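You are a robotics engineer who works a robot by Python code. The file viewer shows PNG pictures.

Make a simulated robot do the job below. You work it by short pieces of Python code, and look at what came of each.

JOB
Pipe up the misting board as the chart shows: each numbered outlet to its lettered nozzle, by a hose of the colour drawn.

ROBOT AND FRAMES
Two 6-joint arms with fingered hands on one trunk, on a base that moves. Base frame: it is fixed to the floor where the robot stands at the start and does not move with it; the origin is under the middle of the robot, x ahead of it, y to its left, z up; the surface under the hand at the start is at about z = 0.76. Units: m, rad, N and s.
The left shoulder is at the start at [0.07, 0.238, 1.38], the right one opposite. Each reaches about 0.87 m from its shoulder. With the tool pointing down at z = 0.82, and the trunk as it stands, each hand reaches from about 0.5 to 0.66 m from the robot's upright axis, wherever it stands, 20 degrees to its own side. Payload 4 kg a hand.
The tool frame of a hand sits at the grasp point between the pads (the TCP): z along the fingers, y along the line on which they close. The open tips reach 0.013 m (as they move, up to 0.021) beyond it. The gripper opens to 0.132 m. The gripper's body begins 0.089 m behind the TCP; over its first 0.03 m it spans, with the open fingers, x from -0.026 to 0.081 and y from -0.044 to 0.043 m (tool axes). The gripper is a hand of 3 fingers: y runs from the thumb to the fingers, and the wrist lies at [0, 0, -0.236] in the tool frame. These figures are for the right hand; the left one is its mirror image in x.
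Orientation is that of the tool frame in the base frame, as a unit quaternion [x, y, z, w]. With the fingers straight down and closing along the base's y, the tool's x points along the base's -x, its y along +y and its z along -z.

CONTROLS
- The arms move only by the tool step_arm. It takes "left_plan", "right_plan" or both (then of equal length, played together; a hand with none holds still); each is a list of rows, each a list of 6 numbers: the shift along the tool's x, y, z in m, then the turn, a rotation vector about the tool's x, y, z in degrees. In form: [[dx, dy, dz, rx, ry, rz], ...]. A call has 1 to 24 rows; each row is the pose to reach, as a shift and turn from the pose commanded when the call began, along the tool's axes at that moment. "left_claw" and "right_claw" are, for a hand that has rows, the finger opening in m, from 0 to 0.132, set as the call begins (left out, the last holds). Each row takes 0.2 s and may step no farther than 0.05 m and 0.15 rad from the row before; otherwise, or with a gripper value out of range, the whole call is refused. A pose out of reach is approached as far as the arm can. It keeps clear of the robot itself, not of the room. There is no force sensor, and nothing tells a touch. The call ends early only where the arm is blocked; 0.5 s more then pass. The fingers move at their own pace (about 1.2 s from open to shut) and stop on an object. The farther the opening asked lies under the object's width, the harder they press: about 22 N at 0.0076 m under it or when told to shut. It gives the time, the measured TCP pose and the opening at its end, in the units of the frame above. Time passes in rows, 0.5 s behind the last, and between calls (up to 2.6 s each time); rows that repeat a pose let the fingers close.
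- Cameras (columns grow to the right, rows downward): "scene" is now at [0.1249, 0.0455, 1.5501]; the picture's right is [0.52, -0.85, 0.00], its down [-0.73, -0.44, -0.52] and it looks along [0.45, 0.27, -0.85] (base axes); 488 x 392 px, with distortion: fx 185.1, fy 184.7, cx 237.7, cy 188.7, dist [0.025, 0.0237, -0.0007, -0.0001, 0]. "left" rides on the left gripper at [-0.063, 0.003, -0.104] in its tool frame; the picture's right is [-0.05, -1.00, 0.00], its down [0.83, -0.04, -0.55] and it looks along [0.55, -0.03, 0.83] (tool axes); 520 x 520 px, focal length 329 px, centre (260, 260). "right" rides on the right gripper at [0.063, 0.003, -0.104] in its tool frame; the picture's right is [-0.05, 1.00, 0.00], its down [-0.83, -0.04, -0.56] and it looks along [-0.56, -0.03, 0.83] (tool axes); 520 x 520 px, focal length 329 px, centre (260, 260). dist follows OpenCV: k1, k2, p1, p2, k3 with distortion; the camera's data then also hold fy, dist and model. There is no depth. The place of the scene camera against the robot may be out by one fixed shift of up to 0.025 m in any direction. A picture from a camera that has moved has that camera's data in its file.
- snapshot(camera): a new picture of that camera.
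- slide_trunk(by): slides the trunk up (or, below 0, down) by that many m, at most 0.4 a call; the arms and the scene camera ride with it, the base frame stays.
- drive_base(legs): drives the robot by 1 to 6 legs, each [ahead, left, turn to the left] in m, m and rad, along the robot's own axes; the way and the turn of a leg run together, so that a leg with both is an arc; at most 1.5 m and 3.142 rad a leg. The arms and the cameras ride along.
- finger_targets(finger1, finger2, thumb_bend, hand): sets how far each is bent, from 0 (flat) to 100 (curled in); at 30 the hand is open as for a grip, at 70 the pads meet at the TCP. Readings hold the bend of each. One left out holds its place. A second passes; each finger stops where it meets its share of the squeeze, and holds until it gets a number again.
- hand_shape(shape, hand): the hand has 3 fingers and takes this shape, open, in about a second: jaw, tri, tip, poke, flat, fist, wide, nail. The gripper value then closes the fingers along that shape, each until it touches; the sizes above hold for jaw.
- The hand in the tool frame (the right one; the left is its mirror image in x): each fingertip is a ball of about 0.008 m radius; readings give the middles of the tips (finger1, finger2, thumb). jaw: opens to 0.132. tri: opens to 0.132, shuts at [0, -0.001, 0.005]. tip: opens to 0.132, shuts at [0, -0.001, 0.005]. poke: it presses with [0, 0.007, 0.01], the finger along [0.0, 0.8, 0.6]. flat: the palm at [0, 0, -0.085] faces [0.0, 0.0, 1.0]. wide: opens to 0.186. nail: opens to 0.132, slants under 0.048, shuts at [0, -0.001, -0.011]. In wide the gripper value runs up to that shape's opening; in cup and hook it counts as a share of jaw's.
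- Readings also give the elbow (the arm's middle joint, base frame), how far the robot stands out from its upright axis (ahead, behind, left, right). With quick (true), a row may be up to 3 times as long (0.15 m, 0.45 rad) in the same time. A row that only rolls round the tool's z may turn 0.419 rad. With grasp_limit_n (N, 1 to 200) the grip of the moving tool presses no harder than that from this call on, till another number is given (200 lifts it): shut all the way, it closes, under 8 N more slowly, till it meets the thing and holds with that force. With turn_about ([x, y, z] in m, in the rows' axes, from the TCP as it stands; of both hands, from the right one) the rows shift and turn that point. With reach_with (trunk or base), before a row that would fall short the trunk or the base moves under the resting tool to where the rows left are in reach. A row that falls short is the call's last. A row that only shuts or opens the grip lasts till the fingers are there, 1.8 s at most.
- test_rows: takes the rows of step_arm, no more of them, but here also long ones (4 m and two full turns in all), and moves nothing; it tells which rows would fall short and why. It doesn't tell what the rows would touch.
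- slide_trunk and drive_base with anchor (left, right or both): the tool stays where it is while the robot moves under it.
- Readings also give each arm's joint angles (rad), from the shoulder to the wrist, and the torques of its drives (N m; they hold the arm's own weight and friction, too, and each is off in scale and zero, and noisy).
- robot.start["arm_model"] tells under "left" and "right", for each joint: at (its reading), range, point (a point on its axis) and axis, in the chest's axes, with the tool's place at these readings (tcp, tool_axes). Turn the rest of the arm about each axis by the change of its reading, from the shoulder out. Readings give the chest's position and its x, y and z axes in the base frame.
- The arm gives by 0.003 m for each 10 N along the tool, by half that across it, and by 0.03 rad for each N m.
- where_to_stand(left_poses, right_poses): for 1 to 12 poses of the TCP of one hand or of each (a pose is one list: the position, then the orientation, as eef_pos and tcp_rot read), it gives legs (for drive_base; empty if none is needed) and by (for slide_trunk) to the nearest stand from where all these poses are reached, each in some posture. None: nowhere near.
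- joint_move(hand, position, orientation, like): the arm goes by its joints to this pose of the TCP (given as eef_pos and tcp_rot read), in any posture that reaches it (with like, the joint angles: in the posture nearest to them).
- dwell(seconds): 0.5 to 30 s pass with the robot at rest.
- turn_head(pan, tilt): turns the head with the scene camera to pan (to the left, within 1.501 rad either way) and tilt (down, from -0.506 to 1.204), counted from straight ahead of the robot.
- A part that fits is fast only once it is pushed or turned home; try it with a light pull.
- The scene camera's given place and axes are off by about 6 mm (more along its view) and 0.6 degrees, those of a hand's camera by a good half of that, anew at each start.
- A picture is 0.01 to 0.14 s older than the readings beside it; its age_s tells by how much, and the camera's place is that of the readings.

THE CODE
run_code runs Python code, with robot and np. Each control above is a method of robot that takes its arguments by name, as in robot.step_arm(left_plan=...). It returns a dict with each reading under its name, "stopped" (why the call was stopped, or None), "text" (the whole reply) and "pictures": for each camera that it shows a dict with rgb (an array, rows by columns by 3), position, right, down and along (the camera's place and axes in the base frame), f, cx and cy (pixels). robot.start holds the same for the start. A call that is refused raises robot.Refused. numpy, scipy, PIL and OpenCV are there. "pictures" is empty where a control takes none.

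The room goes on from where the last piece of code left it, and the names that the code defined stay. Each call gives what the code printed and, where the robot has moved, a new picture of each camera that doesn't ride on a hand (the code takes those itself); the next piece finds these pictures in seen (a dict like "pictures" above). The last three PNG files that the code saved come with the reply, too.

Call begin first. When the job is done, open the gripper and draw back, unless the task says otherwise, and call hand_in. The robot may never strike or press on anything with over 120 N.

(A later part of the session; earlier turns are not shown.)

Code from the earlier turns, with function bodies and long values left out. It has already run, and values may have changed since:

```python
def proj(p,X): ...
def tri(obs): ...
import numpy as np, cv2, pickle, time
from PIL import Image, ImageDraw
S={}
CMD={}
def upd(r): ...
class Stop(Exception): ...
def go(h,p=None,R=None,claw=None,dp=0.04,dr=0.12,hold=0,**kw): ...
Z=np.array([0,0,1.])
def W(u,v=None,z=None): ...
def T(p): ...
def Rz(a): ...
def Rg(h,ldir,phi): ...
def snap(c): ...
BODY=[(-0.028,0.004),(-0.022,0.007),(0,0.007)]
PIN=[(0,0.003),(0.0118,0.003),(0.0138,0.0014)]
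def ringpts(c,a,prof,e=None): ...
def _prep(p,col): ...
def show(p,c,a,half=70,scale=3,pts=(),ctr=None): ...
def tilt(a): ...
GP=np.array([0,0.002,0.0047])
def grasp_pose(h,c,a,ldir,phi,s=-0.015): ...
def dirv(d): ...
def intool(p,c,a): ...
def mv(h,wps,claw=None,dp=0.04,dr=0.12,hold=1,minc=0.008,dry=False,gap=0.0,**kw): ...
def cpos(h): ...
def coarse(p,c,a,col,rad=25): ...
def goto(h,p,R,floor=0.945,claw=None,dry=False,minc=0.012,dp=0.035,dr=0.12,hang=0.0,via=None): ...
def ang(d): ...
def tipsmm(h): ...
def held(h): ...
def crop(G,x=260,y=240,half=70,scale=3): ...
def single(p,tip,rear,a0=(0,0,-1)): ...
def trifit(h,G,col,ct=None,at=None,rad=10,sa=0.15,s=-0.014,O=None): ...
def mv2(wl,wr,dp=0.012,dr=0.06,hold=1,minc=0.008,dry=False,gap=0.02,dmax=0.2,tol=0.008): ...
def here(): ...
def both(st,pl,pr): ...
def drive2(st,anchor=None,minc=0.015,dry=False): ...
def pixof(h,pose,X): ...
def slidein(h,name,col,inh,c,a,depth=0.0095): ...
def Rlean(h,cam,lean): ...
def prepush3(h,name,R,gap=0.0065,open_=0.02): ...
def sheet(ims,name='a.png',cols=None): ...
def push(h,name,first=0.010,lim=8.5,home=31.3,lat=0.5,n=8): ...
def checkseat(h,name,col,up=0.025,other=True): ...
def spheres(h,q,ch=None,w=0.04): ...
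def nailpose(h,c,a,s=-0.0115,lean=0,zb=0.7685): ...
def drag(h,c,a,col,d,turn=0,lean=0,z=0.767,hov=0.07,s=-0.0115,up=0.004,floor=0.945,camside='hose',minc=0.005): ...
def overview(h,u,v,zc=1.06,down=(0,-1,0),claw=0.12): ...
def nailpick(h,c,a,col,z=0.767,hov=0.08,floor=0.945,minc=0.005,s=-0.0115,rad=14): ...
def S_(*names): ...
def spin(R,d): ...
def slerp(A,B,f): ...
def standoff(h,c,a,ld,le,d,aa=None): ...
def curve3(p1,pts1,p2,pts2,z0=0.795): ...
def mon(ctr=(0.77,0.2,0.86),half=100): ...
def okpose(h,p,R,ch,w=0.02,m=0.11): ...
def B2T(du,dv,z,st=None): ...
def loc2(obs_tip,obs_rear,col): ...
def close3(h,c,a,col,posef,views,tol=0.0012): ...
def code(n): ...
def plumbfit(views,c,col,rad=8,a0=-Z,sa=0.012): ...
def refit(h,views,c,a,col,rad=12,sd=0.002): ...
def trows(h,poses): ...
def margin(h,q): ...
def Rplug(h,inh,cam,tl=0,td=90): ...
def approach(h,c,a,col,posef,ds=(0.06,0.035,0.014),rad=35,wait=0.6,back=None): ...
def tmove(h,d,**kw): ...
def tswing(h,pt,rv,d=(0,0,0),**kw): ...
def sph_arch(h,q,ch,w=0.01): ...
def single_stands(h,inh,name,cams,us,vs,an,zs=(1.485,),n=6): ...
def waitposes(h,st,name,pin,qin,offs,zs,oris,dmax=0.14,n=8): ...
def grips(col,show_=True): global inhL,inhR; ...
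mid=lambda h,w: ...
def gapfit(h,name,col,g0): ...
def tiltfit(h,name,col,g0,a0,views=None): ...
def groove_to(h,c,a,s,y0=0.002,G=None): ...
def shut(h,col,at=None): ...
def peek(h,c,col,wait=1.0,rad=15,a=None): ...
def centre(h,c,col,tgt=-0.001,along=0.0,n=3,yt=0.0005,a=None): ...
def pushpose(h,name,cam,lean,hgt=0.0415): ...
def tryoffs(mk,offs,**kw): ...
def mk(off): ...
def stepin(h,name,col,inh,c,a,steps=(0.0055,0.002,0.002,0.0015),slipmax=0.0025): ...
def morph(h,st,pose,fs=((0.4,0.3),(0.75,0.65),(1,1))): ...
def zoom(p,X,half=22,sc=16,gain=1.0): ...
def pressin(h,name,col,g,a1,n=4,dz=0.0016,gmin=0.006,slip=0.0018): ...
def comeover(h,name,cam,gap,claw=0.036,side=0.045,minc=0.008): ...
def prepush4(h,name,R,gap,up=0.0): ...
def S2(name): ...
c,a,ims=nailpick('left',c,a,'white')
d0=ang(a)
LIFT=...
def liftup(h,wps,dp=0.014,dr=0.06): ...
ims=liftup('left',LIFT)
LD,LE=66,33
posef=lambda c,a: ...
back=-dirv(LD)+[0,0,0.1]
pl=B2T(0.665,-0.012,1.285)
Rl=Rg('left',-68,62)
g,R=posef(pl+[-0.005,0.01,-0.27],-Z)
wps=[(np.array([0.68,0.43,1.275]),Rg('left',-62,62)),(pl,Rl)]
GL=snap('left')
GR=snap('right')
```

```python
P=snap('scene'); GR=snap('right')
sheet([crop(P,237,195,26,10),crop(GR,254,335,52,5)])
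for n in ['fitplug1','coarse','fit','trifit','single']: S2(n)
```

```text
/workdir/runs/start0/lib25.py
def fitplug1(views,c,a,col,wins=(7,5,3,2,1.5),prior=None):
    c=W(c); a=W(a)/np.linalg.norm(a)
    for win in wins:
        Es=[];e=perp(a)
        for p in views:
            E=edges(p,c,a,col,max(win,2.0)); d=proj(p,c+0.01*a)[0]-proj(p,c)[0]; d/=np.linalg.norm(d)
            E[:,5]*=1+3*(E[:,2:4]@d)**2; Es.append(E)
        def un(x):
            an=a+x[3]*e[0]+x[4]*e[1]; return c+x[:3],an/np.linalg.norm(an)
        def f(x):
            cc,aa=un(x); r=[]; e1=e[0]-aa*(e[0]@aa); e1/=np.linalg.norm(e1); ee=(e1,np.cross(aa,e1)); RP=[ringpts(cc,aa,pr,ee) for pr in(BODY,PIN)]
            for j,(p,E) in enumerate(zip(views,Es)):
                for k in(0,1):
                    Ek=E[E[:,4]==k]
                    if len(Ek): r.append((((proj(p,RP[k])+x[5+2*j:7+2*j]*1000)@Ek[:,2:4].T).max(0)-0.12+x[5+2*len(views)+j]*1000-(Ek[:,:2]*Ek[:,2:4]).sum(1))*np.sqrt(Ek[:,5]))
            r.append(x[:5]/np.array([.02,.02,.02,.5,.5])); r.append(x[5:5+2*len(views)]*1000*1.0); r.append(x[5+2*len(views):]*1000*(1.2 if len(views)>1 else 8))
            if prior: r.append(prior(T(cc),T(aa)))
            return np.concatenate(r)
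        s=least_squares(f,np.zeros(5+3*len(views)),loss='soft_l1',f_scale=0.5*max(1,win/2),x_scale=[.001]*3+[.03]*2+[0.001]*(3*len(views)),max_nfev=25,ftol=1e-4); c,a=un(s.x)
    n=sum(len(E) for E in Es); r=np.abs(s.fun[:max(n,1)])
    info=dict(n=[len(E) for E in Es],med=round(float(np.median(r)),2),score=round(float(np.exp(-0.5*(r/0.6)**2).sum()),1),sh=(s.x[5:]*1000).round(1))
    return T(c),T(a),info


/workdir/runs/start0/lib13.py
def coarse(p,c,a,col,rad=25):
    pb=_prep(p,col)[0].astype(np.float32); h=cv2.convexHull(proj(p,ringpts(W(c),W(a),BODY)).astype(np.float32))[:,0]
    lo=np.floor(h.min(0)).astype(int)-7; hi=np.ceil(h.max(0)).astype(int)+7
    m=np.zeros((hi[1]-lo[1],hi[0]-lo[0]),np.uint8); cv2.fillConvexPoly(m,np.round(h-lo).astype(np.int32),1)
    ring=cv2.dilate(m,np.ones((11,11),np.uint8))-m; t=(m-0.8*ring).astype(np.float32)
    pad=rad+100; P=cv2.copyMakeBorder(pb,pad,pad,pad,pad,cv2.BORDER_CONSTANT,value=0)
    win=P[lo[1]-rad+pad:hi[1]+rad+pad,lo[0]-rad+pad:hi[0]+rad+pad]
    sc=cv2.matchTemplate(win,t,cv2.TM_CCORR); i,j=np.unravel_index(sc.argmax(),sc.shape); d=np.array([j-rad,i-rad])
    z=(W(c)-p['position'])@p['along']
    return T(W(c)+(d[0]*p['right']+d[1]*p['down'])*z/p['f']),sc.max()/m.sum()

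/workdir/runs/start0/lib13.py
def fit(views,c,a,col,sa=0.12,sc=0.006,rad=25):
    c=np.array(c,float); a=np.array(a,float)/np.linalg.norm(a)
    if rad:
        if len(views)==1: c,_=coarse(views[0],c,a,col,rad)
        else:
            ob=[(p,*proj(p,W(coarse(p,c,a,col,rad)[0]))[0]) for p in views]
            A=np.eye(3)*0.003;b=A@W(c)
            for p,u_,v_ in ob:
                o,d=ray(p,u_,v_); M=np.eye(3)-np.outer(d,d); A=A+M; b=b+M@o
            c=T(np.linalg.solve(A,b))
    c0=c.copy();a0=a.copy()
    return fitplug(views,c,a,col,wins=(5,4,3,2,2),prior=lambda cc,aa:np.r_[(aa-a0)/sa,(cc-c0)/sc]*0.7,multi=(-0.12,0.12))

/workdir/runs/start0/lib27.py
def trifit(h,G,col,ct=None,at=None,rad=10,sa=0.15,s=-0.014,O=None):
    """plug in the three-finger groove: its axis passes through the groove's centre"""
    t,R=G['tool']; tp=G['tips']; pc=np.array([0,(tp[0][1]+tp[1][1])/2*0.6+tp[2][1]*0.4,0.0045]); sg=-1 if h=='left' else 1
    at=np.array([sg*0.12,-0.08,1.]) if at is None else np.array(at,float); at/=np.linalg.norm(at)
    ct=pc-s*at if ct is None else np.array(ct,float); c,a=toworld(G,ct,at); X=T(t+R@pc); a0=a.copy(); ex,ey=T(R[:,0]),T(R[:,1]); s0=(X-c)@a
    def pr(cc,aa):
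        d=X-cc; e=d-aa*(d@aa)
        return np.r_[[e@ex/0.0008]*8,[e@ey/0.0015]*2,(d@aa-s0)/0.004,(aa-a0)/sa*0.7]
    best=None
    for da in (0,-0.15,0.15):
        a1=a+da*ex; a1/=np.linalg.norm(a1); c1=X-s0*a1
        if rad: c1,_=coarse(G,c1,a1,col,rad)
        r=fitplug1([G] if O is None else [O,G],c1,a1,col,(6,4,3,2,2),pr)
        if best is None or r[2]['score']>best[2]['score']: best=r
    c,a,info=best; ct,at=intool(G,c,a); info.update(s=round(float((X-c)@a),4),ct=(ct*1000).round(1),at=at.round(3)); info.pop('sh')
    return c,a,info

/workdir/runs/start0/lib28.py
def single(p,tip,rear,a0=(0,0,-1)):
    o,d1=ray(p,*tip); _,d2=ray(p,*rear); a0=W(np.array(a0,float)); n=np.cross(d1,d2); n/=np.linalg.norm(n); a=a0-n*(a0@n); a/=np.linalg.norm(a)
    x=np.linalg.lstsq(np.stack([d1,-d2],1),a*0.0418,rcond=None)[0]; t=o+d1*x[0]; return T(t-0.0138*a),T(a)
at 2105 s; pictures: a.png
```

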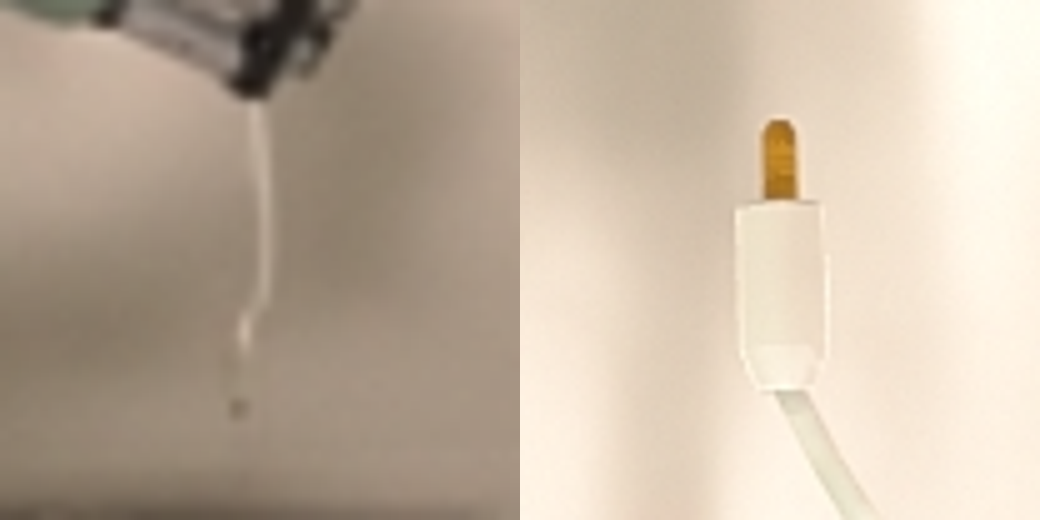

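```python
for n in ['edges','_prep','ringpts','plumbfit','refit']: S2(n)
print(BODY,PIN)
f=lambda x,y:(254-52+x/5,335-52+y/5)
c0,a0=single(GR,f(779-520,120),f(785-520,390)); print(c0,a0)
X,r=tri([(GR,*f(779-520,120)),(P,237-26+23.8,195-26+41.3)]); print(T(X),r)
c,a,info=plumbfit([GR],c0,'white',rad=0); print(c,a,info); sheet([show(GR,c,a,52,8)])
```

```text
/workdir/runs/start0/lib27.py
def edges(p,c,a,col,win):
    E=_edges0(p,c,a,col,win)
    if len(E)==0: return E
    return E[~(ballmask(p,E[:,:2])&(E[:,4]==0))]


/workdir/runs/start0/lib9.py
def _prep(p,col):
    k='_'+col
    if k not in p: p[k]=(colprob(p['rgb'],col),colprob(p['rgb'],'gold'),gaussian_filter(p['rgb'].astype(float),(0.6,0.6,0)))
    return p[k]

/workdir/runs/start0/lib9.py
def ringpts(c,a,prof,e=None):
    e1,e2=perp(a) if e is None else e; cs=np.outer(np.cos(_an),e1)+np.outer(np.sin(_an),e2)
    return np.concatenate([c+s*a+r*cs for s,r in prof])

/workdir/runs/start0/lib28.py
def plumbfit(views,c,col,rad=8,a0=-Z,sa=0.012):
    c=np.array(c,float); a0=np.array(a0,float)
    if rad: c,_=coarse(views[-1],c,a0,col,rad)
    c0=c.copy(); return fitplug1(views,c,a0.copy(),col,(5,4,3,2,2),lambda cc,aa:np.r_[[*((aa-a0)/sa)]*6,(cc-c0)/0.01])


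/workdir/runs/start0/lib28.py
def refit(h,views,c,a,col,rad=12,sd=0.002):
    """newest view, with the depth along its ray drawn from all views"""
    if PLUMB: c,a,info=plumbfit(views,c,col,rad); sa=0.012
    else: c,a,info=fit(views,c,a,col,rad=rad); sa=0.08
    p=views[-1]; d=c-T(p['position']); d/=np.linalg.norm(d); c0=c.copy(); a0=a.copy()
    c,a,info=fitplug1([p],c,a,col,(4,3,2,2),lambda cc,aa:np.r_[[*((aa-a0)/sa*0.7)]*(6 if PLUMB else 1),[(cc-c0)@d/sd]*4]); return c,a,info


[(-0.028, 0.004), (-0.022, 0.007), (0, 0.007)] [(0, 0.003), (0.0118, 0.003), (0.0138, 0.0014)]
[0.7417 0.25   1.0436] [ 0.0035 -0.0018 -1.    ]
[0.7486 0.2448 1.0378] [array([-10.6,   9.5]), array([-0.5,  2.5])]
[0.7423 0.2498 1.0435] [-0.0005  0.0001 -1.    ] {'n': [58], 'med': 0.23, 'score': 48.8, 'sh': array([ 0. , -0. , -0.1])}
at 2105 s; pictures: a.png
```

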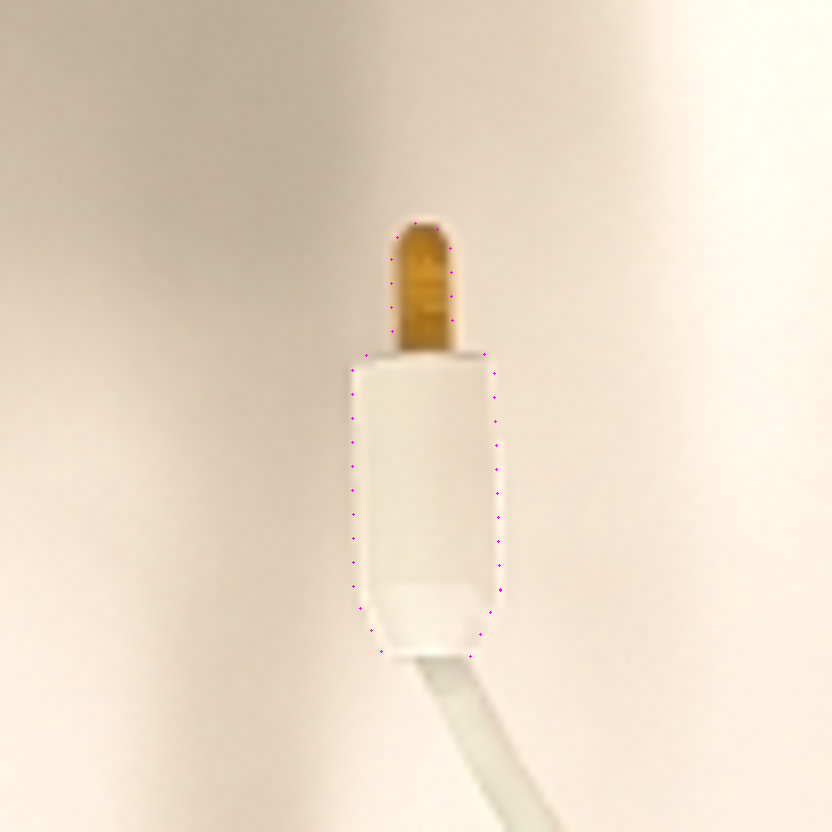

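```python
_coarse0=coarse
def coarse(p,c,a,col,rad=25):
    if col!='white': return _coarse0(p,c,a,col,rad)
    maps=_prep(p,col); hs=[cv2.convexHull(proj(p,ringpts(W(c),W(a),pr)).astype(np.float32))[:,0] for pr in (BODY,PIN)]; h=np.vstack(hs)
    lo=np.floor(h.min(0)).astype(int)-7; hi=np.ceil(h.max(0)).astype(int)+7; ms=[]
    for hh in hs:
        m=np.zeros((hi[1]-lo[1],hi[0]-lo[0]),np.uint8); cv2.fillConvexPoly(m,np.round(hh-lo).astype(np.int32),1); ms.append(m)
    ms[1]=ms[1]*(1-ms[0]); sc=0; pad=rad+100
    for k,(m,w) in enumerate(zip(ms,(0.6,1.0))):
        if m.sum()<10: continue
        ring=cv2.dilate(m,np.ones((9,9),np.uint8))-m; t=(m/m.sum()-ring/ring.sum()).astype(np.float32)
        P=cv2.copyMakeBorder(maps[k].astype(np.float32),pad,pad,pad,pad,cv2.BORDER_CONSTANT,value=0)
        sc=sc+w*cv2.matchTemplate(P[lo[1]-rad+pad:hi[1]+rad+pad,lo[0]-rad+pad:hi[0]+rad+pad],t,cv2.TM_CCORR)
    i,j=np.unravel_index(sc.argmax(),sc.shape); d=np.array([j-rad,i-rad]); z=(W(c)-p['position'])@p['along']
    return T(W(c)+(d[0]*p['right']+d[1]*p['down'])*z/p['f']),sc.max()
for off in ([0.008,0,0.005],[-0.008,0,-0.008]): cc,s=coarse(GR,c+off,a,'white',35); print(proj(GR,W(cc)),proj(GR,W(c)),s)
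PLUMB=True
for dd in ([0,0,0],[-0.015,-0.01,0],[-0.02,-0.015,0]): print(dd,end=' '); both(tuple(np.round(here(),3).tolist()),(pl+dd,Rl),posef(c+dd,-Z))
```

```text
[[253.5465 324.3758]] [[253.3844 323.9113]] 0.6445215
[[254.2014 324.6215]] [[253.3844 323.9113]] 0.6114159
[0, 0, 0] (0.06, 0.239, 1.482, -0.172) True L ([0.72, -0.14, 0.0, 1.38, 0.83, -1.5, -2.49], 0.22, 0.112, 'wall') R ([0.85, -0.23, 0.0, 0.67, 0.35, -1.23, -2.64], 0.16, 0.093, 'wall') gap 0.031 d 0.225
[-0.015, -0.01, 0] (0.06, 0.239, 1.482, -0.172) True L ([0.67, -0.17, 0.0, 1.45, 0.79, -1.52, -2.46], 0.18, 0.127, 'wall') R ([0.75, -0.22, 0.0, 0.85, 0.34, -1.32, -2.63], 0.15, 0.108, 'wall') gap 0.032 d 0.225
[-0.02, -0.015, 0] (0.06, 0.239, 1.482, -0.172) True L ([0.66, -0.19, 0.0, 1.47, 0.77, -1.53, -2.46], 0.16, 0.132, 'wall') R ([0.72, -0.22, 0.0, 0.9, 0.34, -1.34, -2.63], 0.14, 0.113, 'wall') gap 0.032 d 0.225
at 2105 s; pictures: none, as the robot has not moved
```

```python
c,a,views,ims=approach('right',c,-Z,'white',posef,back=back,ds=(0.06,0.03,0.012),rad=35)
print(tipsmm('left')); sheet(ims+[Image.fromarray(views[-1]['rgb']).resize((390,390))])
```

```text
d 0.06 [0.7427 0.25   1.0424] [-0. -0. -1.] 59.9 in tool [-49.1   0.5  38.4] [0.55 0.   0.84]
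d 0.03 [0.7425 0.2486 1.0417] [-0. -0. -1.] 72.2 in tool [-22.1   0.2  17.2] [0.55 0.   0.84]
d 0.012 [0.7434 0.2498 1.0428] [-0. -0. -1.] 82.9 in tool [-10.2   0.    9.3] [0.55 0.   0.84]
[[-12.1, 11.1, -10.7], [12.1, 12.0, -11.4], [0.9, -15.4, -11.2]]
at 2112 s; pictures: scene, a.png
```

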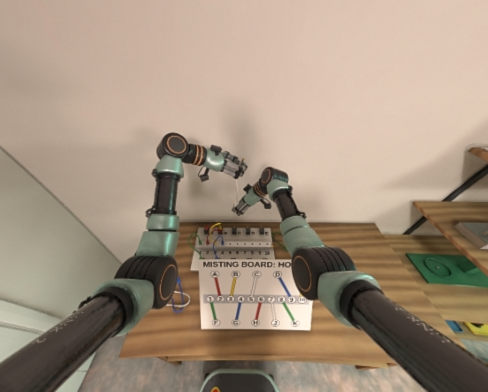

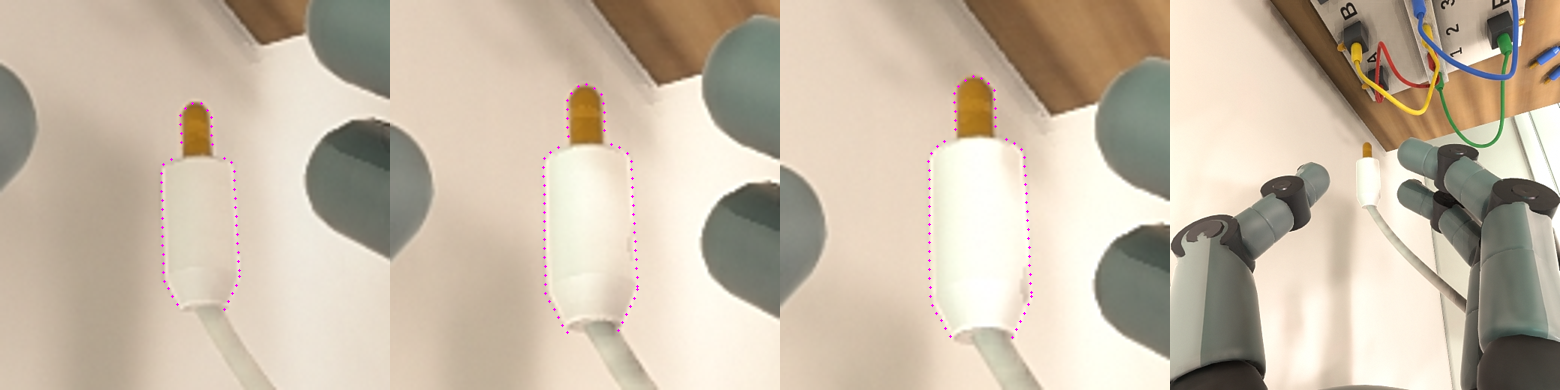

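```python
c,a,O,ok=centre('right',c,'white',n=4,along=0.001); ims=[show(O,c,a,65,3)]
if ok: inhR,im=shut('right','white'); ims+=im
sheet(ims+[Image.fromarray(O['rgb']).resize((390,390))],cols=3); print(tipsmm('left'))
```

```text
[0.7441 0.2518 1.0421] off [-11.5   0.2  11.1] across -15.7 along 3.0 [0.55 0.   0.84] 78.9
[0.7445 0.2554 1.0417] off [-2.8  1.6  1.6] across -3.2 along -0.2 [0.54 0.   0.84] 76.3
[0.7448 0.2583 1.0433] off [-1.2  1.3  0.8] across -1.4 along 0.0 [0.57 0.   0.82] 87.9
[0.7433 0.2578 1.0447] off [ 0.1  0.5 -0.6] across 0.4 along -0.4 [ 0.59 -0.    0.81] 90.7
0.02 [[11.8, 18.4, 5.1], [-12.6, 17.8, 4.6], [0.4, -18.6, 4.1]] 0.019
0.011 [[12.3, 9.9, 3.2], [-11.8, 13.8, 3.5], [0.4, -10.4, 1.4]] 0.0124
0.0055 [[12.0, 2.2, 2.3], [-12.2, 14.0, 5.4], [-0.1, -8.9, 3.4]] 0.0068
{'n': [14], 'med': 0.3, 'score': 10.5, 's': -0.0186, 'ct': array([ 4.5,  2.5, 22.6]), 'at': array([0.239, 0.083, 0.968])}
[[-12.1, 11.1, -11.3], [11.9, 11.1, -11.1], [0.9, -15.4, -11.2]]
at 2122 s; pictures: scene, a.png
```

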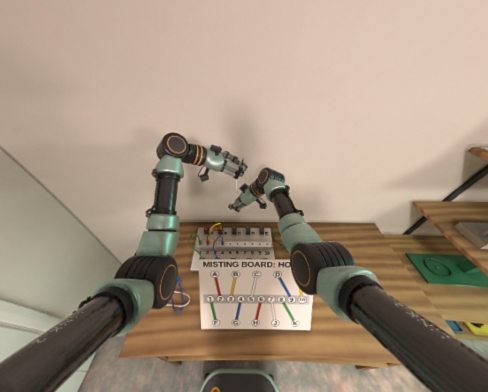

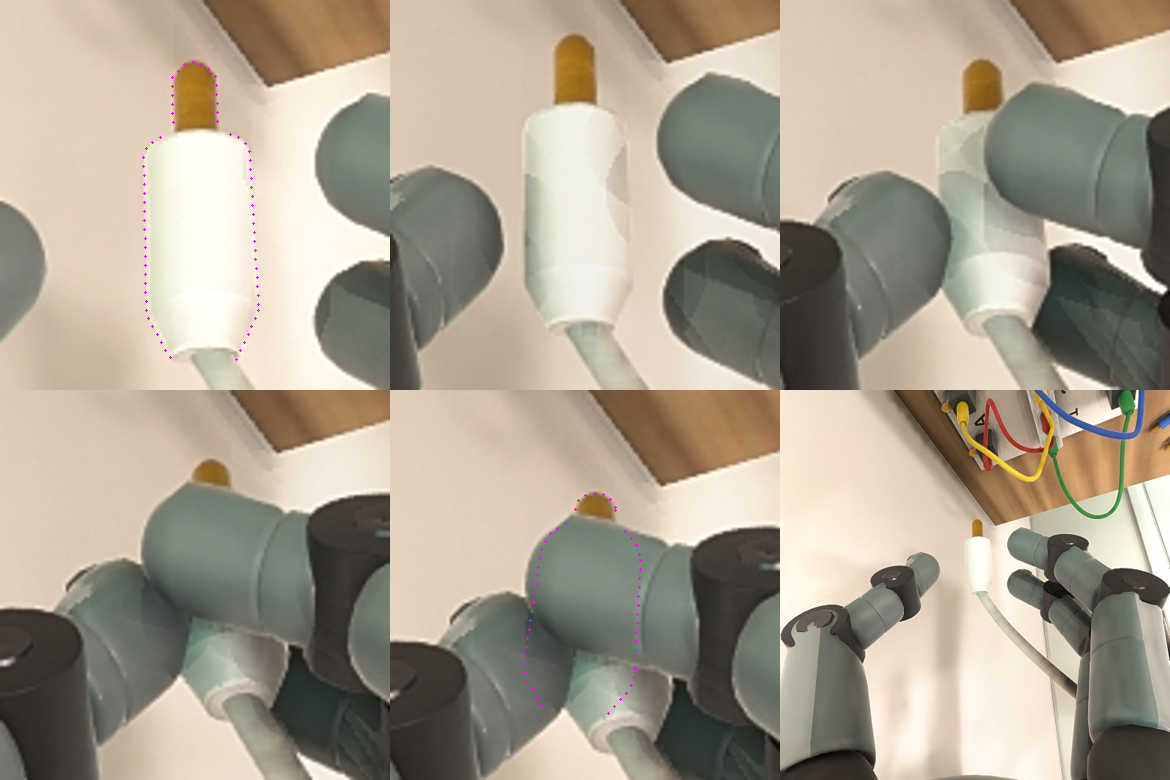

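```python
go('right',claw=0.034,hold=2,grasp_limit_n=20); upd(robot.dwell(seconds=0.8)); O=snap('right'); P=snap('scene'); GL=snap('left')
c,a,info=plumbfit([O],c,'white',rad=15); print(c,a,info,intool(O,c-0.014*a,a)[0]-GP)
m=proj(P,W(c))[0].astype(int)
sheet([Image.fromarray(O['rgb']),show(O,c,a,65,4),crop(P,m[0],m[1]-18,40,6.5)]); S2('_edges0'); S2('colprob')
```

```text
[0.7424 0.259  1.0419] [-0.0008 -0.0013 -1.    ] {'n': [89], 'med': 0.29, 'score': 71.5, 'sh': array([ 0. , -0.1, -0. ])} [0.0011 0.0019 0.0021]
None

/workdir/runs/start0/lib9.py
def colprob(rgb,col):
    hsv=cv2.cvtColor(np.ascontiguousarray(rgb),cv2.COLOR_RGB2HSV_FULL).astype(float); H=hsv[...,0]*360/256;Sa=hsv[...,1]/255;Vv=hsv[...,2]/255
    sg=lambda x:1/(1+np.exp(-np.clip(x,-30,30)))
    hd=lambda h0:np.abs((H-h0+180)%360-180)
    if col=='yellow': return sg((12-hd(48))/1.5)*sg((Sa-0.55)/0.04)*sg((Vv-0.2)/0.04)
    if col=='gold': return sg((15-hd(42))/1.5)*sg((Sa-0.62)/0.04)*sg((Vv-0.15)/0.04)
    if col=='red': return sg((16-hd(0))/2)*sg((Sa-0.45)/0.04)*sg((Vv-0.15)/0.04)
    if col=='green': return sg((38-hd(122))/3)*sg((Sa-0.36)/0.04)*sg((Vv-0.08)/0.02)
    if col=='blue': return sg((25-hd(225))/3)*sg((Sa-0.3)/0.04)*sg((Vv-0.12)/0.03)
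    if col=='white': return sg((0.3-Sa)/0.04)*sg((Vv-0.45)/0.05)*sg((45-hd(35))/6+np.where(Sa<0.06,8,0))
at 2124 s; pictures: scene, a.png
```

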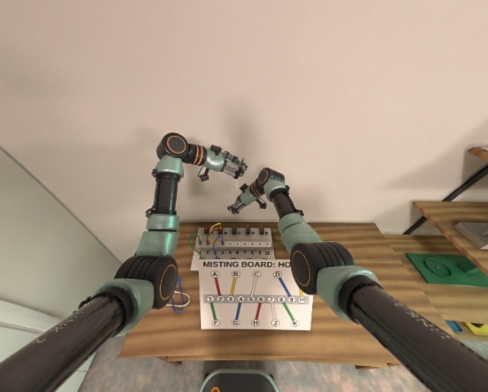

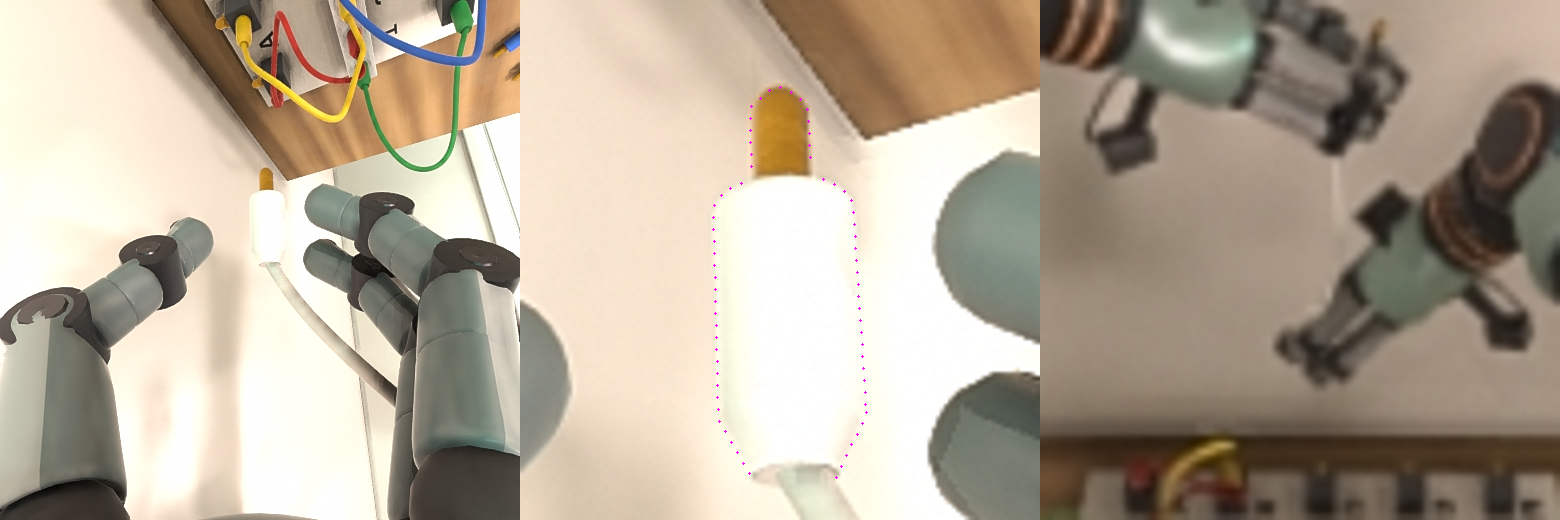

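```python
off=np.array([0.743,0.250,1.043])-pl; print(off,pl)
st=tuple(np.round(here(),3).tolist())
for dyaw,dd in ((-20,(-0.04,-0.0,0)),(-30,(-0.05,0.0,0)),(-30,(-0.06,-0.01,0)),(-40,(-0.07,-0.01,0))):
    p2=pl+dd; R2=Rz(dyaw)@Rl; cc=p2+Rz(dyaw)@off
    for ld,le in ((66,37),(76,37),(86,37)):
        print(dyaw,dd,ld,le,end=' '); both(st,(p2,R2),grasp_pose('right',cc,-Z,ld,le,-0.014))
```

```text
[ 0.0178  0.0253 -0.242 ] [0.7252 0.2247 1.285 ]
-20 (-0.04, -0.0, 0) 66 37 (0.06, 0.239, 1.482, -0.172) True L ([0.81, -0.09, 0.0, 1.2, 1.03, -1.72, -2.71], 0.29, 0.134, 'wall') R ([0.64, -0.22, 0.0, 1.01, 0.39, -1.34, -2.65], 0.12, 0.126, 'wall') gap 0.057 d 0.226
-20 (-0.04, -0.0, 0) 76 37 (0.06, 0.239, 1.482, -0.172) True L ([0.81, -0.09, 0.0, 1.2, 1.03, -1.72, -2.71], 0.29, 0.134, 'wall') R ([0.75, -0.19, 0.0, 0.83, 0.47, -1.37, -2.83], 0.17, 0.118, 'wall') gap 0.063 d 0.226
-20 (-0.04, -0.0, 0) 86 37 (0.06, 0.239, 1.482, -0.172) True L ([0.81, -0.09, 0.0, 1.2, 1.03, -1.72, -2.71], 0.29, 0.134, 'wall') R None gap None d 0.226
-30 (-0.05, 0.0, 0) 66 37 (0.06, 0.239, 1.482, -0.172) True L ([0.91, -0.08, 0.0, 1.02, 1.08, -1.82, -2.85], 0.15, 0.125, 'wall') R ([0.61, -0.21, 0.0, 1.06, 0.39, -1.36, -2.65], 0.12, 0.131, 'chart') gap 0.063 d 0.226
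-30 (-0.05, 0.0, 0) 76 37 (0.06, 0.239, 1.482, -0.172) True L ([0.91, -0.08, 0.0, 1.02, 1.08, -1.82, -2.85], 0.15, 0.125, 'wall') R ([0.71, -0.18, 0.0, 0.9, 0.47, -1.4, -2.83], 0.18, 0.126, 'wall') gap 0.069 d 0.226
-30 (-0.05, 0.0, 0) 86 37 (0.06, 0.239, 1.482, -0.172) True L ([0.91, -0.08, 0.0, 1.02, 1.08, -1.82, -2.85], 0.15, 0.125, 'wall') R None gap None d 0.226
-30 (-0.06, -0.01, 0) 66 37 (0.06, 0.239, 1.482, -0.172) True L ([0.87, -0.11, 0.0, 1.09, 1.07, -1.82, -2.82], 0.18, 0.134, 'wall') R ([0.57, -0.2, 0.0, 1.14, 0.39, -1.4, -2.65], 0.12, 0.122, 'chart') gap 0.063 d 0.226
-30 (-0.06, -0.01, 0) 76 37 (0.06, 0.239, 1.482, -0.172) True L ([0.87, -0.11, 0.0, 1.09, 1.07, -1.82, -2.82], 0.18, 0.134, 'wall') R ([0.66, -0.17, 0.0, 0.99, 0.47, -1.44, -2.82], 0.17, 0.126, 'chart') gap 0.069 d 0.226
-30 (-0.06, -0.01, 0) 86 37 (0.06, 0.239, 1.482, -0.172) True L ([0.87, -0.11, 0.0, 1.09, 1.07, -1.82, -2.82], 0.18, 0.134, 'wall') R ([0.78, -0.15, 0.0, 0.78, 0.53, -1.47, -3.0], 0.0, 0.129, 'wall') gap 0.072 d 0.226
-40 (-0.07, -0.01, 0) 66 37 (0.06, 0.239, 1.482, -0.172) True L ([0.98, -0.11, 0.0, 0.88, 1.08, -1.91, -2.98], 0.02, 0.111, 'wall') R ([0.53, -0.2, 0.0, 1.19, 0.4, -1.42, -2.65], 0.11, 0.115, 'chart') gap 0.07 d 0.226
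-40 (-0.07, -0.01, 0) 76 37 (0.06, 0.239, 1.482, -0.172) True L ([0.98, -0.11, 0.0, 0.88, 1.08, -1.91, -2.98], 0.02, 0.111, 'wall') R ([0.62, -0.17, 0.0, 1.05, 0.47, -1.47, -2.81], 0.17, 0.119, 'chart') gap 0.073 d 0.226
-40 (-0.07, -0.01, 0) 86 37 (0.06, 0.239, 1.482, -0.172) True L ([0.98, -0.11, 0.0, 0.88, 1.08, -1.91, -2.98], 0.02, 0.111, 'wall') R ([0.74, -0.15, 0.0, 0.87, 0.53, -1.5, -2.99], 0.01, 0.123, 'chart') gap 0.074 d 0.227
at 2124 s; pictures: none, as the robot has not moved
```

```python
mv('right',[(cpos('right')+0.03*back,None)],dp=0.01,hold=0)
LD,LE=77,37; back=-dirv(LD)+[0,0,0.1]; p2=pl+[-0.05,0,0]; R2=Rz(-30)@Rl; cc=p2+Rz(-30)@off; g,R=posef(cc,-Z)
mv2([(p2,R2)],[(g+0.055*back,R)],dp=0.008,dr=0.035,hold=2,dmax=0.3); pl,Rl=p2,R2; print(tipsmm('left')); upd(robot.dwell(seconds=0.6))
c,a,views,ims=approach('right',cc,-Z,'white',posef,back=back,ds=(0.05,0.025,0.008),rad=35)
print(tipsmm('left')); sheet(ims+[Image.fromarray(views[-1]['rgb']).resize((390,390))])
```

```text
[[-12.1, 12.4, -11.5], [11.9, 11.1, -11.1], [0.9, -15.4, -11.2]]
d 0.05 [0.7034 0.2314 1.0442] [ 0.02 -0.   -1.  ] 47.4 in tool [-35.1  -0.7  29.4] [ 0.6  -0.02  0.8 ]
d 0.025 [0.7037 0.2335 1.0437] [ 0.03  0.   -1.  ] 70.8 in tool [-19.5  -0.7  19. ] [ 0.6  -0.02  0.8 ]
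d 0.008 [0.7071 0.2395 1.0413] [ 0.01  0.   -1.  ] 85.0 in tool [-8.6  0.4 10.3] [ 0.6  -0.01  0.8 ]
[[-12.3, 10.9, -10.9], [11.9, 11.1, -11.1], [0.9, -15.4, -11.2]]
at 2136 s; pictures: scene, a.png
```

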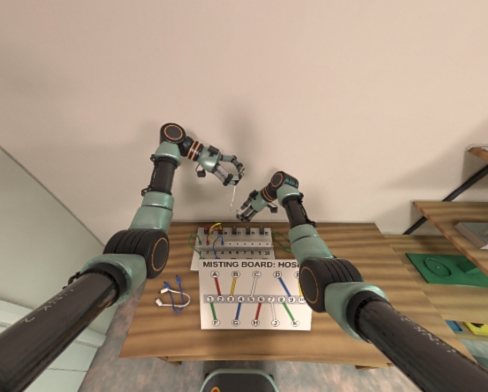

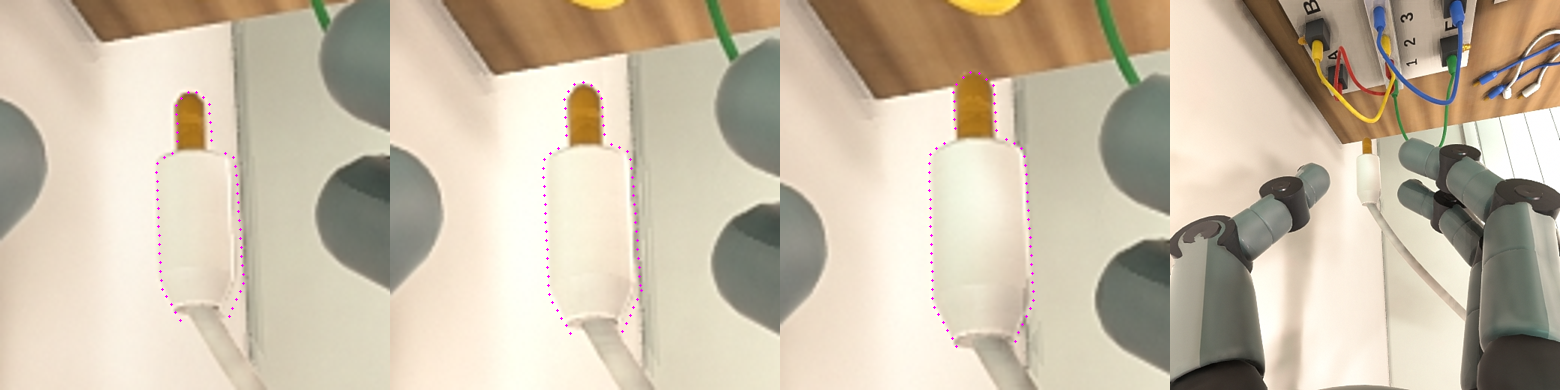

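```python
c,a,O,ok=centre('right',c,'white',n=4,along=0.001,tgt=-0.002); ims=[show(O,c,a,65,3)]
if ok:
    for w in (0.021,0.014):
        go('right',claw=w,hold=2,grasp_limit_n=20); print(w,tipsmm('right')); G=snap('right'); c2,a2,info=plumbfit([G],c,'white',rad=6,sa=0.05); ct,at=intool(G,c2-0.014*a2,a2); print((ct-GP)*1000,at,info['score']); ims.append(show(G,c2,a2,65,3))
sheet(ims+[Image.fromarray(O['rgb']).resize((390,390))]); print(tipsmm('left'))
```

```text
[0.7075 0.2413 1.0404] off [-9.6  0.4 12.2] across -15.1 along 4.0 [ 0.6 -0.   0.8] 82.8
[0.7067 0.2395 1.0402] off [ 2.5  0.3 -0.3] across 2.2 along 1.3 [ 0.6 -0.   0.8] 92.5
0.021 [[11.8, 19.4, 6.2], [-11.7, 17.6, 5.1], [-0.2, -20.3, 3.7]]
[ 2.5437  0.1994 -0.1518] [ 0.6037 -0.0033  0.7972] 86.4
0.014 [[11.8, 14.9, 5.2], [-12.1, 14.2, 4.8], [-0.3, -15.4, 3.9]]
[ 0.7684 -0.1404  0.6178] [0.6089 0.0296 0.7927] 68.3
[[-12.3, 10.9, -10.9], [11.8, 12.0, -9.8], [0.9, -15.4, -11.2]]
at 2142 s; pictures: scene, a.png
```

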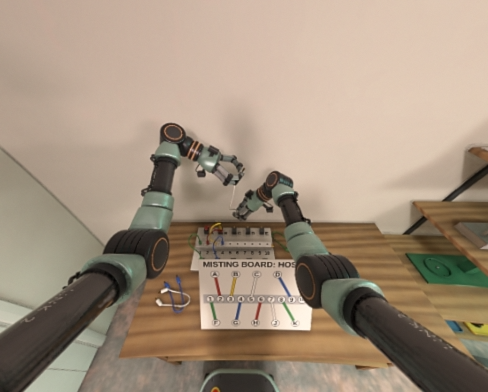

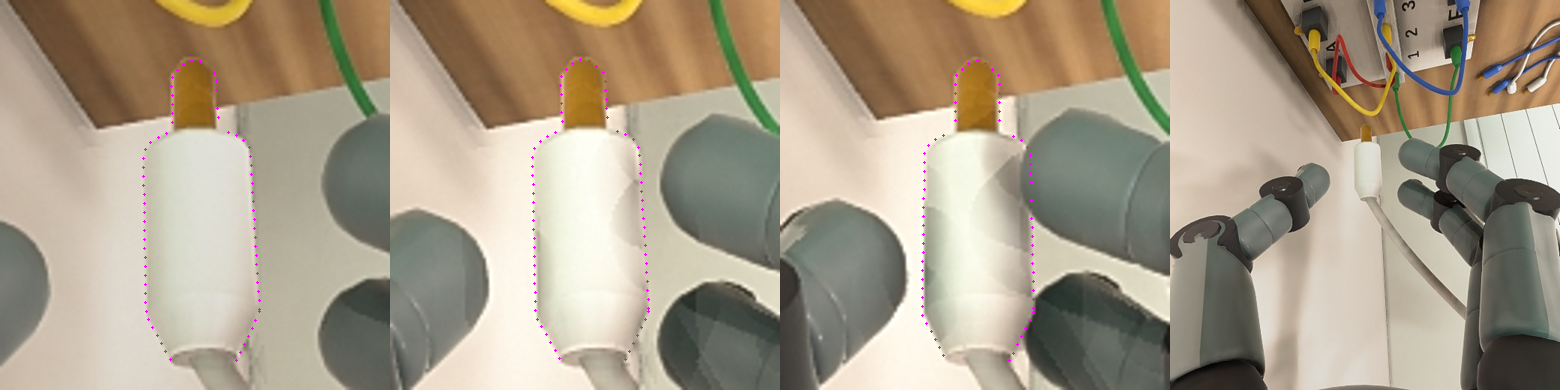

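```python
ims=[]
for w in (0.0105,0.0055):
    go('right',claw=w,hold=2,grasp_limit_n=20); print(w,tipsmm('right'),S['right_width']); ims.append(crop(snap('right'),260,225,65,3))
G=snap('right'); c,a,info=trifit('right',G,'white',at=[0.3,-0.08,1]); print(info); inhR=intool(G,c,a); sheet(ims+[show(G,c,a,65,3),Image.fromarray(G['rgb']).resize((390,390))]); print(tipsmm('left'))
```

```text
0.0105 [[12.4, 9.6, 4.8], [-12.0, 10.6, 5.0], [0.0, -12.5, 3.3]] 0.0098
0.0055 [[11.6, 9.9, 3.9], [-12.0, 10.6, 5.0], [-0.2, -10.3, 2.9]] 0.0087
{'n': [43], 'med': 0.28, 'score': 36.4, 's': -0.0143, 'ct': array([ 5.8,  2.2, 17.6]), 'at': array([ 0.41 , -0.064,  0.91 ])}
[[-12.3, 10.9, -10.9], [11.5, 11.9, -10.8], [0.9, -15.4, -11.2]]
at 2144 s; pictures: scene, a.png
```

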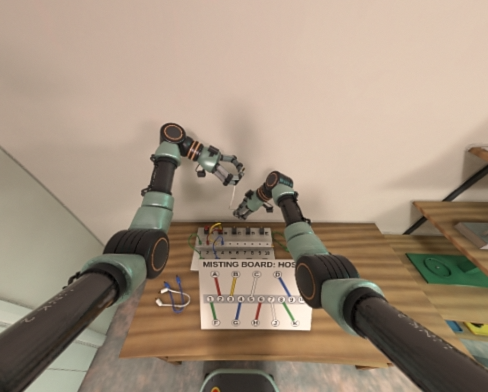

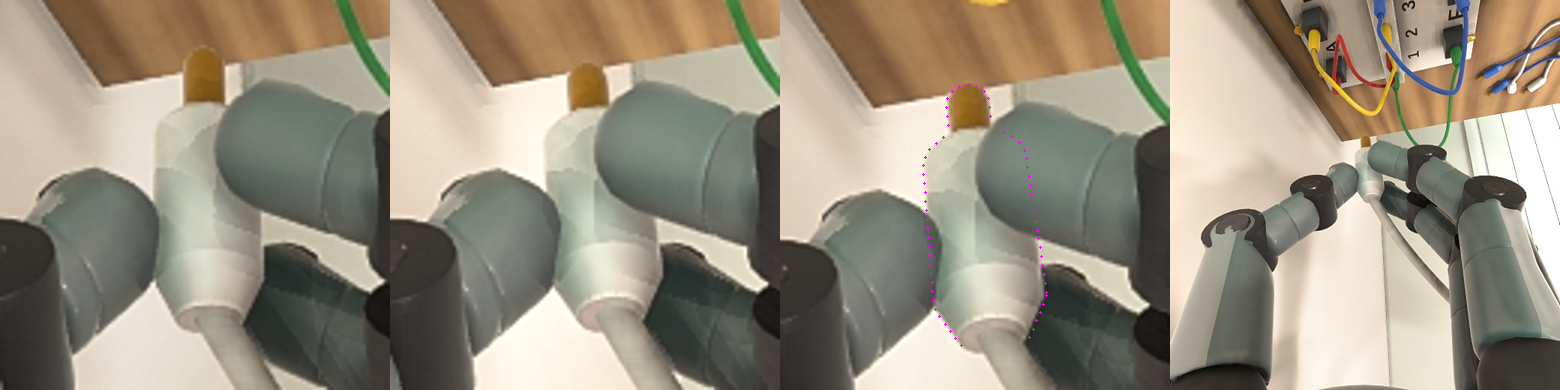

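```python
pr0=cpos('right'); R0r=CMD['right'][1]; R0l=CMD['left'][1]; pr=B2T(0.68,-0.085,1.16); Rr=Rplug('right',inhR,-104,15,140); print(cpos('left')-pr0)
def relplan(fs,rels,Rls):
    wr=[(pr0+(pr-pr0)*np.array(f),slerp(R0r,Rr,f[2])) for f in fs]; return [(w[0]+r,R) for w,r,R in zip(wr,rels,Rls)],wr
wl,wr=relplan([(0.2,0.25,0.15),(0.6,0.6,0.5),(0.9,0.9,0.85),(1,1,1)],[(-0.03,0.045,0.17),(-0.04,0.095,0.09),(-0.045,0.11,0.0),(-0.045,0.10,-0.075)],[Rg('left',-92,60),Rg('left',-85,55),Rg('left',-78,50),Rg('left',-72,45)])
if mv2(wl,wr,dry=True,dmax=0.24):
    ims=[]
    for a_,b_ in zip(wl,wr):
        mv2([a_],[b_],dp=0.012,dr=0.05,hold=0,dmax=0.24); G=snap('right'); ims.append(Image.fromarray(G['rgb']).resize((390,390))); ims.append(Image.fromarray(snap('left')['rgb']).resize((390,390))); info=trifit('right',G,'white',*inhR)[2]; print(info['score'],info['ct'],info['at'],tipsmm('right')[:2],held('left'))
        if held('left')<0.021 or held('right')<0.017: break
    sheet(ims[::2]+ims[1::2],cols=len(ims)//2)
```

```text
[-0.0331 -0.016   0.2249]
left err 0.0000 margin 0.16 clear 0.127 wall q [ 0.55 -0.12  0.    1.19  0.62 -1.44 -2.76]
right err 0.0000 margin 0.16 clear 0.094 wall q [ 0.83 -0.21  0.    1.11  0.09 -1.69 -2.79]
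gap 0.070 max dist 0.216 rows 21
21.8 [ 5.5  2.1 18.2] [ 0.373 -0.047  0.927] [[12.5, 9.6, 4.9], [-12.0, 10.6, 5.0]] 0.0273
34.3 [ 5.5  2.3 18.6] [ 0.366 -0.026  0.93 ] [[12.5, 9.6, 4.9], [-11.7, 11.5, 5.9]] 0.0263
36.1 [ 5.7  2.8 18.6] [0.377 0.01  0.926] [[12.5, 9.6, 4.9], [-11.7, 11.5, 5.9]] 0.028
34.1 [ 5.5  2.8 18.5] [0.368 0.005 0.93 ] [[12.5, 9.6, 4.9], [-11.7, 11.5, 5.9]] 0.028
at 2150 s; pictures: scene, a.png
```

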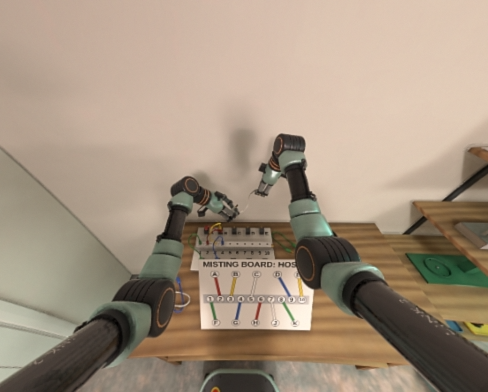

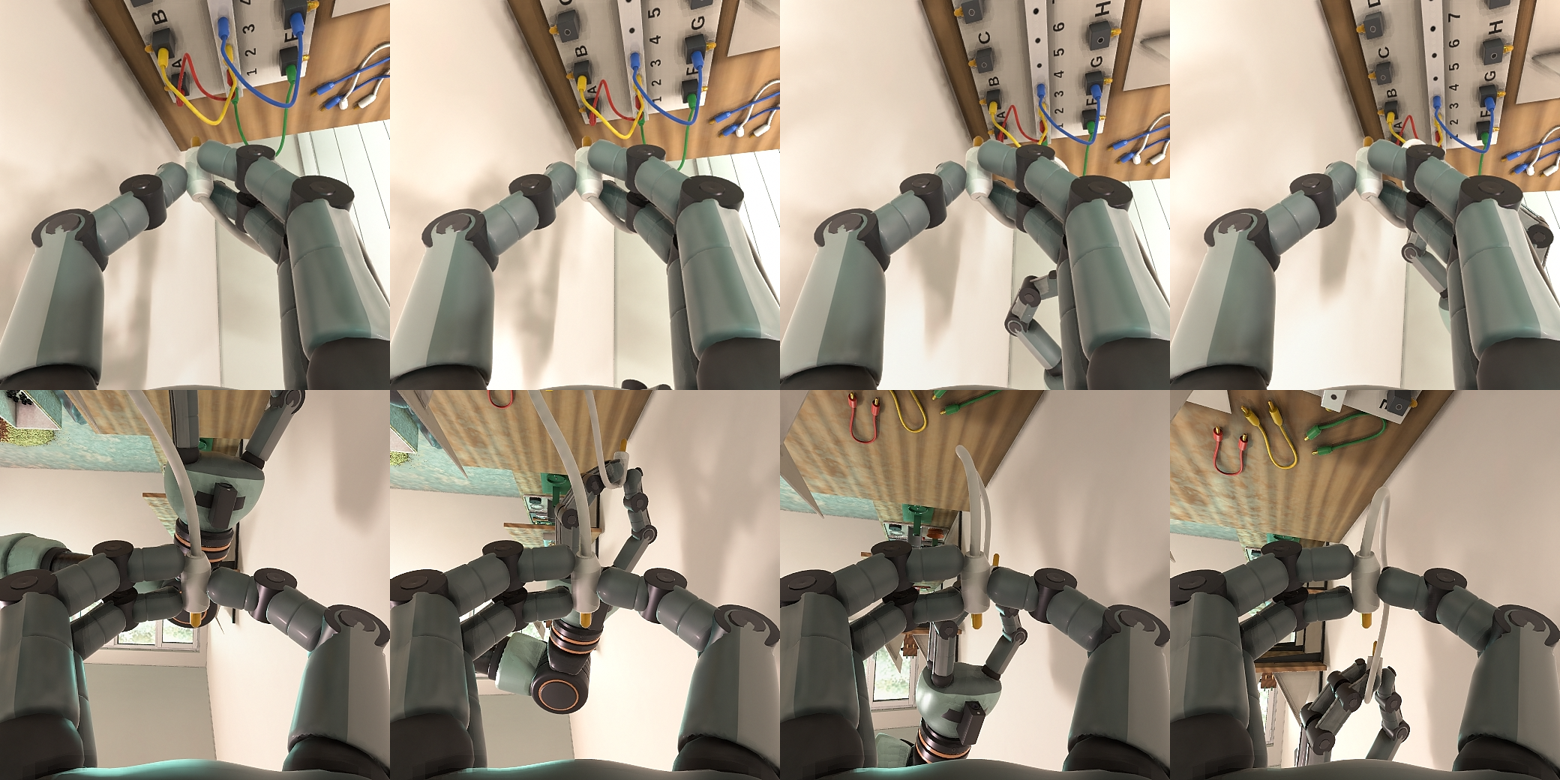

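```python
mv('left',[(pr+[-0.04,0.088,-0.105],Rg('left',-70,40))],dp=0.012,dr=0.05,hold=0)
go('left',claw=0.05,hold=2,grasp_limit_n=20)
LD,LE=-66,37; back=-dirv(LD)+[0,0,0.1]; posef=lambda c,a:grasp_pose('left',c,-Z,LD,LE,-0.014)
g,R=posef(pr+[-0.026,0.048,-0.16],-Z); mv('left',[(cpos('left')+[-0.015,0.04,0.0],None),(g+0.085*back,R)],dp=0.015,dr=0.06,hold=0)
upd(robot.hand_shape(shape='jaw',hand='left')); go('left',claw=0.034,hold=2); upd(robot.dwell(seconds=1.0))
GL=snap('left'); GR=snap('right'); print(trifit('right',GR,'white',*inhR)[2],tipsmm('right')); sheet([Image.fromarray(GL['rgb']),Image.fromarray(GR['rgb'])])
```

```text
{'n': [43], 'med': 0.55, 'score': 24.1, 's': -0.0158, 'ct': array([ 4.8,  3.4, 19.5]), 'at': array([ 0.302, -0.004,  0.953])} [[12.5, 9.6, 4.9], [-11.7, 11.5, 5.9], [0.4, -12.1, 5.1]]
at 2160 s; pictures: scene, a.png
```

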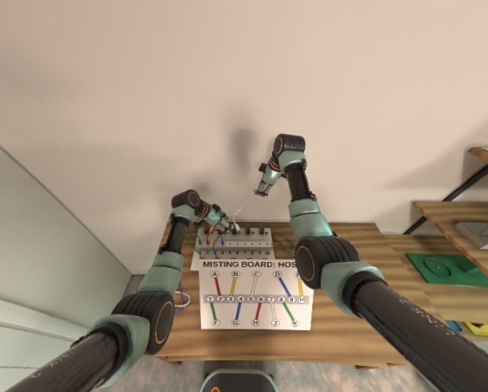

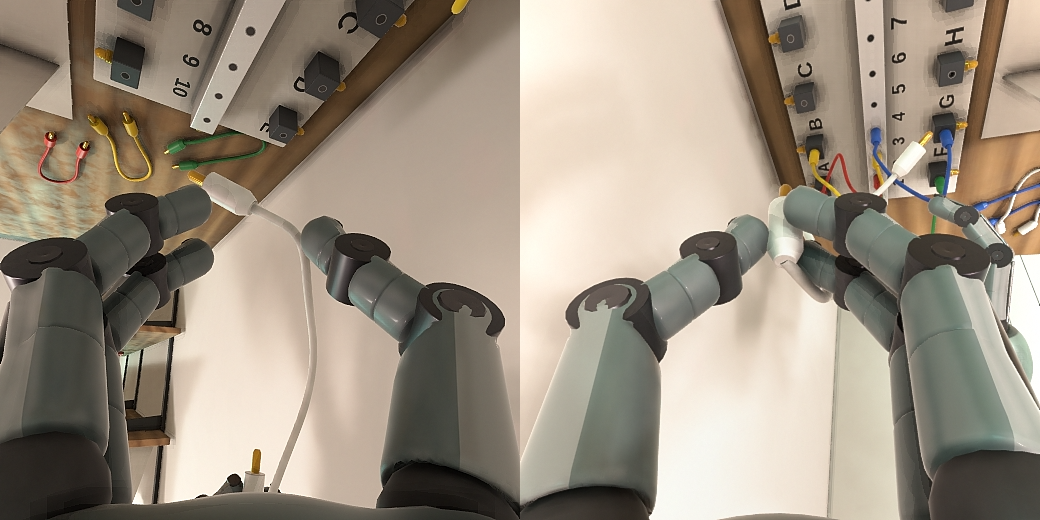

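```python
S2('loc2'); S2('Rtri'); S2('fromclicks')
cB,aB,i=loc2([(GL,189,176),(GR,932-520,133)],[(GL,254,206),(GR,894-520,171)],'white'); print(cB,cB-pr,aB,tilt(aB),i['score'],intool(GL,cB-0.014*aB,aB))
sheet([show(GL,cB,aB,65,4),show(GR,cB,aB,52,5)])
```

```text
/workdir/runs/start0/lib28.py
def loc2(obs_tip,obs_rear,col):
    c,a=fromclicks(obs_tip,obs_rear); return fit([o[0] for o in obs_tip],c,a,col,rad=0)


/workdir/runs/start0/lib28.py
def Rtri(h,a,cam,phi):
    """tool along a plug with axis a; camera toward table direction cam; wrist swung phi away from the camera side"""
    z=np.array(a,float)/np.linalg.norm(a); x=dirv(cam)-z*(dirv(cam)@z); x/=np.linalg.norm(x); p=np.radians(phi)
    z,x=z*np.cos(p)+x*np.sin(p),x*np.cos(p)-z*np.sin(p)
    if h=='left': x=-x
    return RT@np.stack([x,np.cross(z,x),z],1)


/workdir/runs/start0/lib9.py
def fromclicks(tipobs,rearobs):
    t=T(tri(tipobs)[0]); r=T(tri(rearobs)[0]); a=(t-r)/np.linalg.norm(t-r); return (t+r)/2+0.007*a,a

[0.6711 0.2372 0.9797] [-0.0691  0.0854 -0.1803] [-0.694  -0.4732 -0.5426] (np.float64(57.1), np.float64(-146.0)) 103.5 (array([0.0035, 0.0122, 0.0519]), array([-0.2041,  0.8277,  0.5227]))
at 2160 s; pictures: a.png
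```

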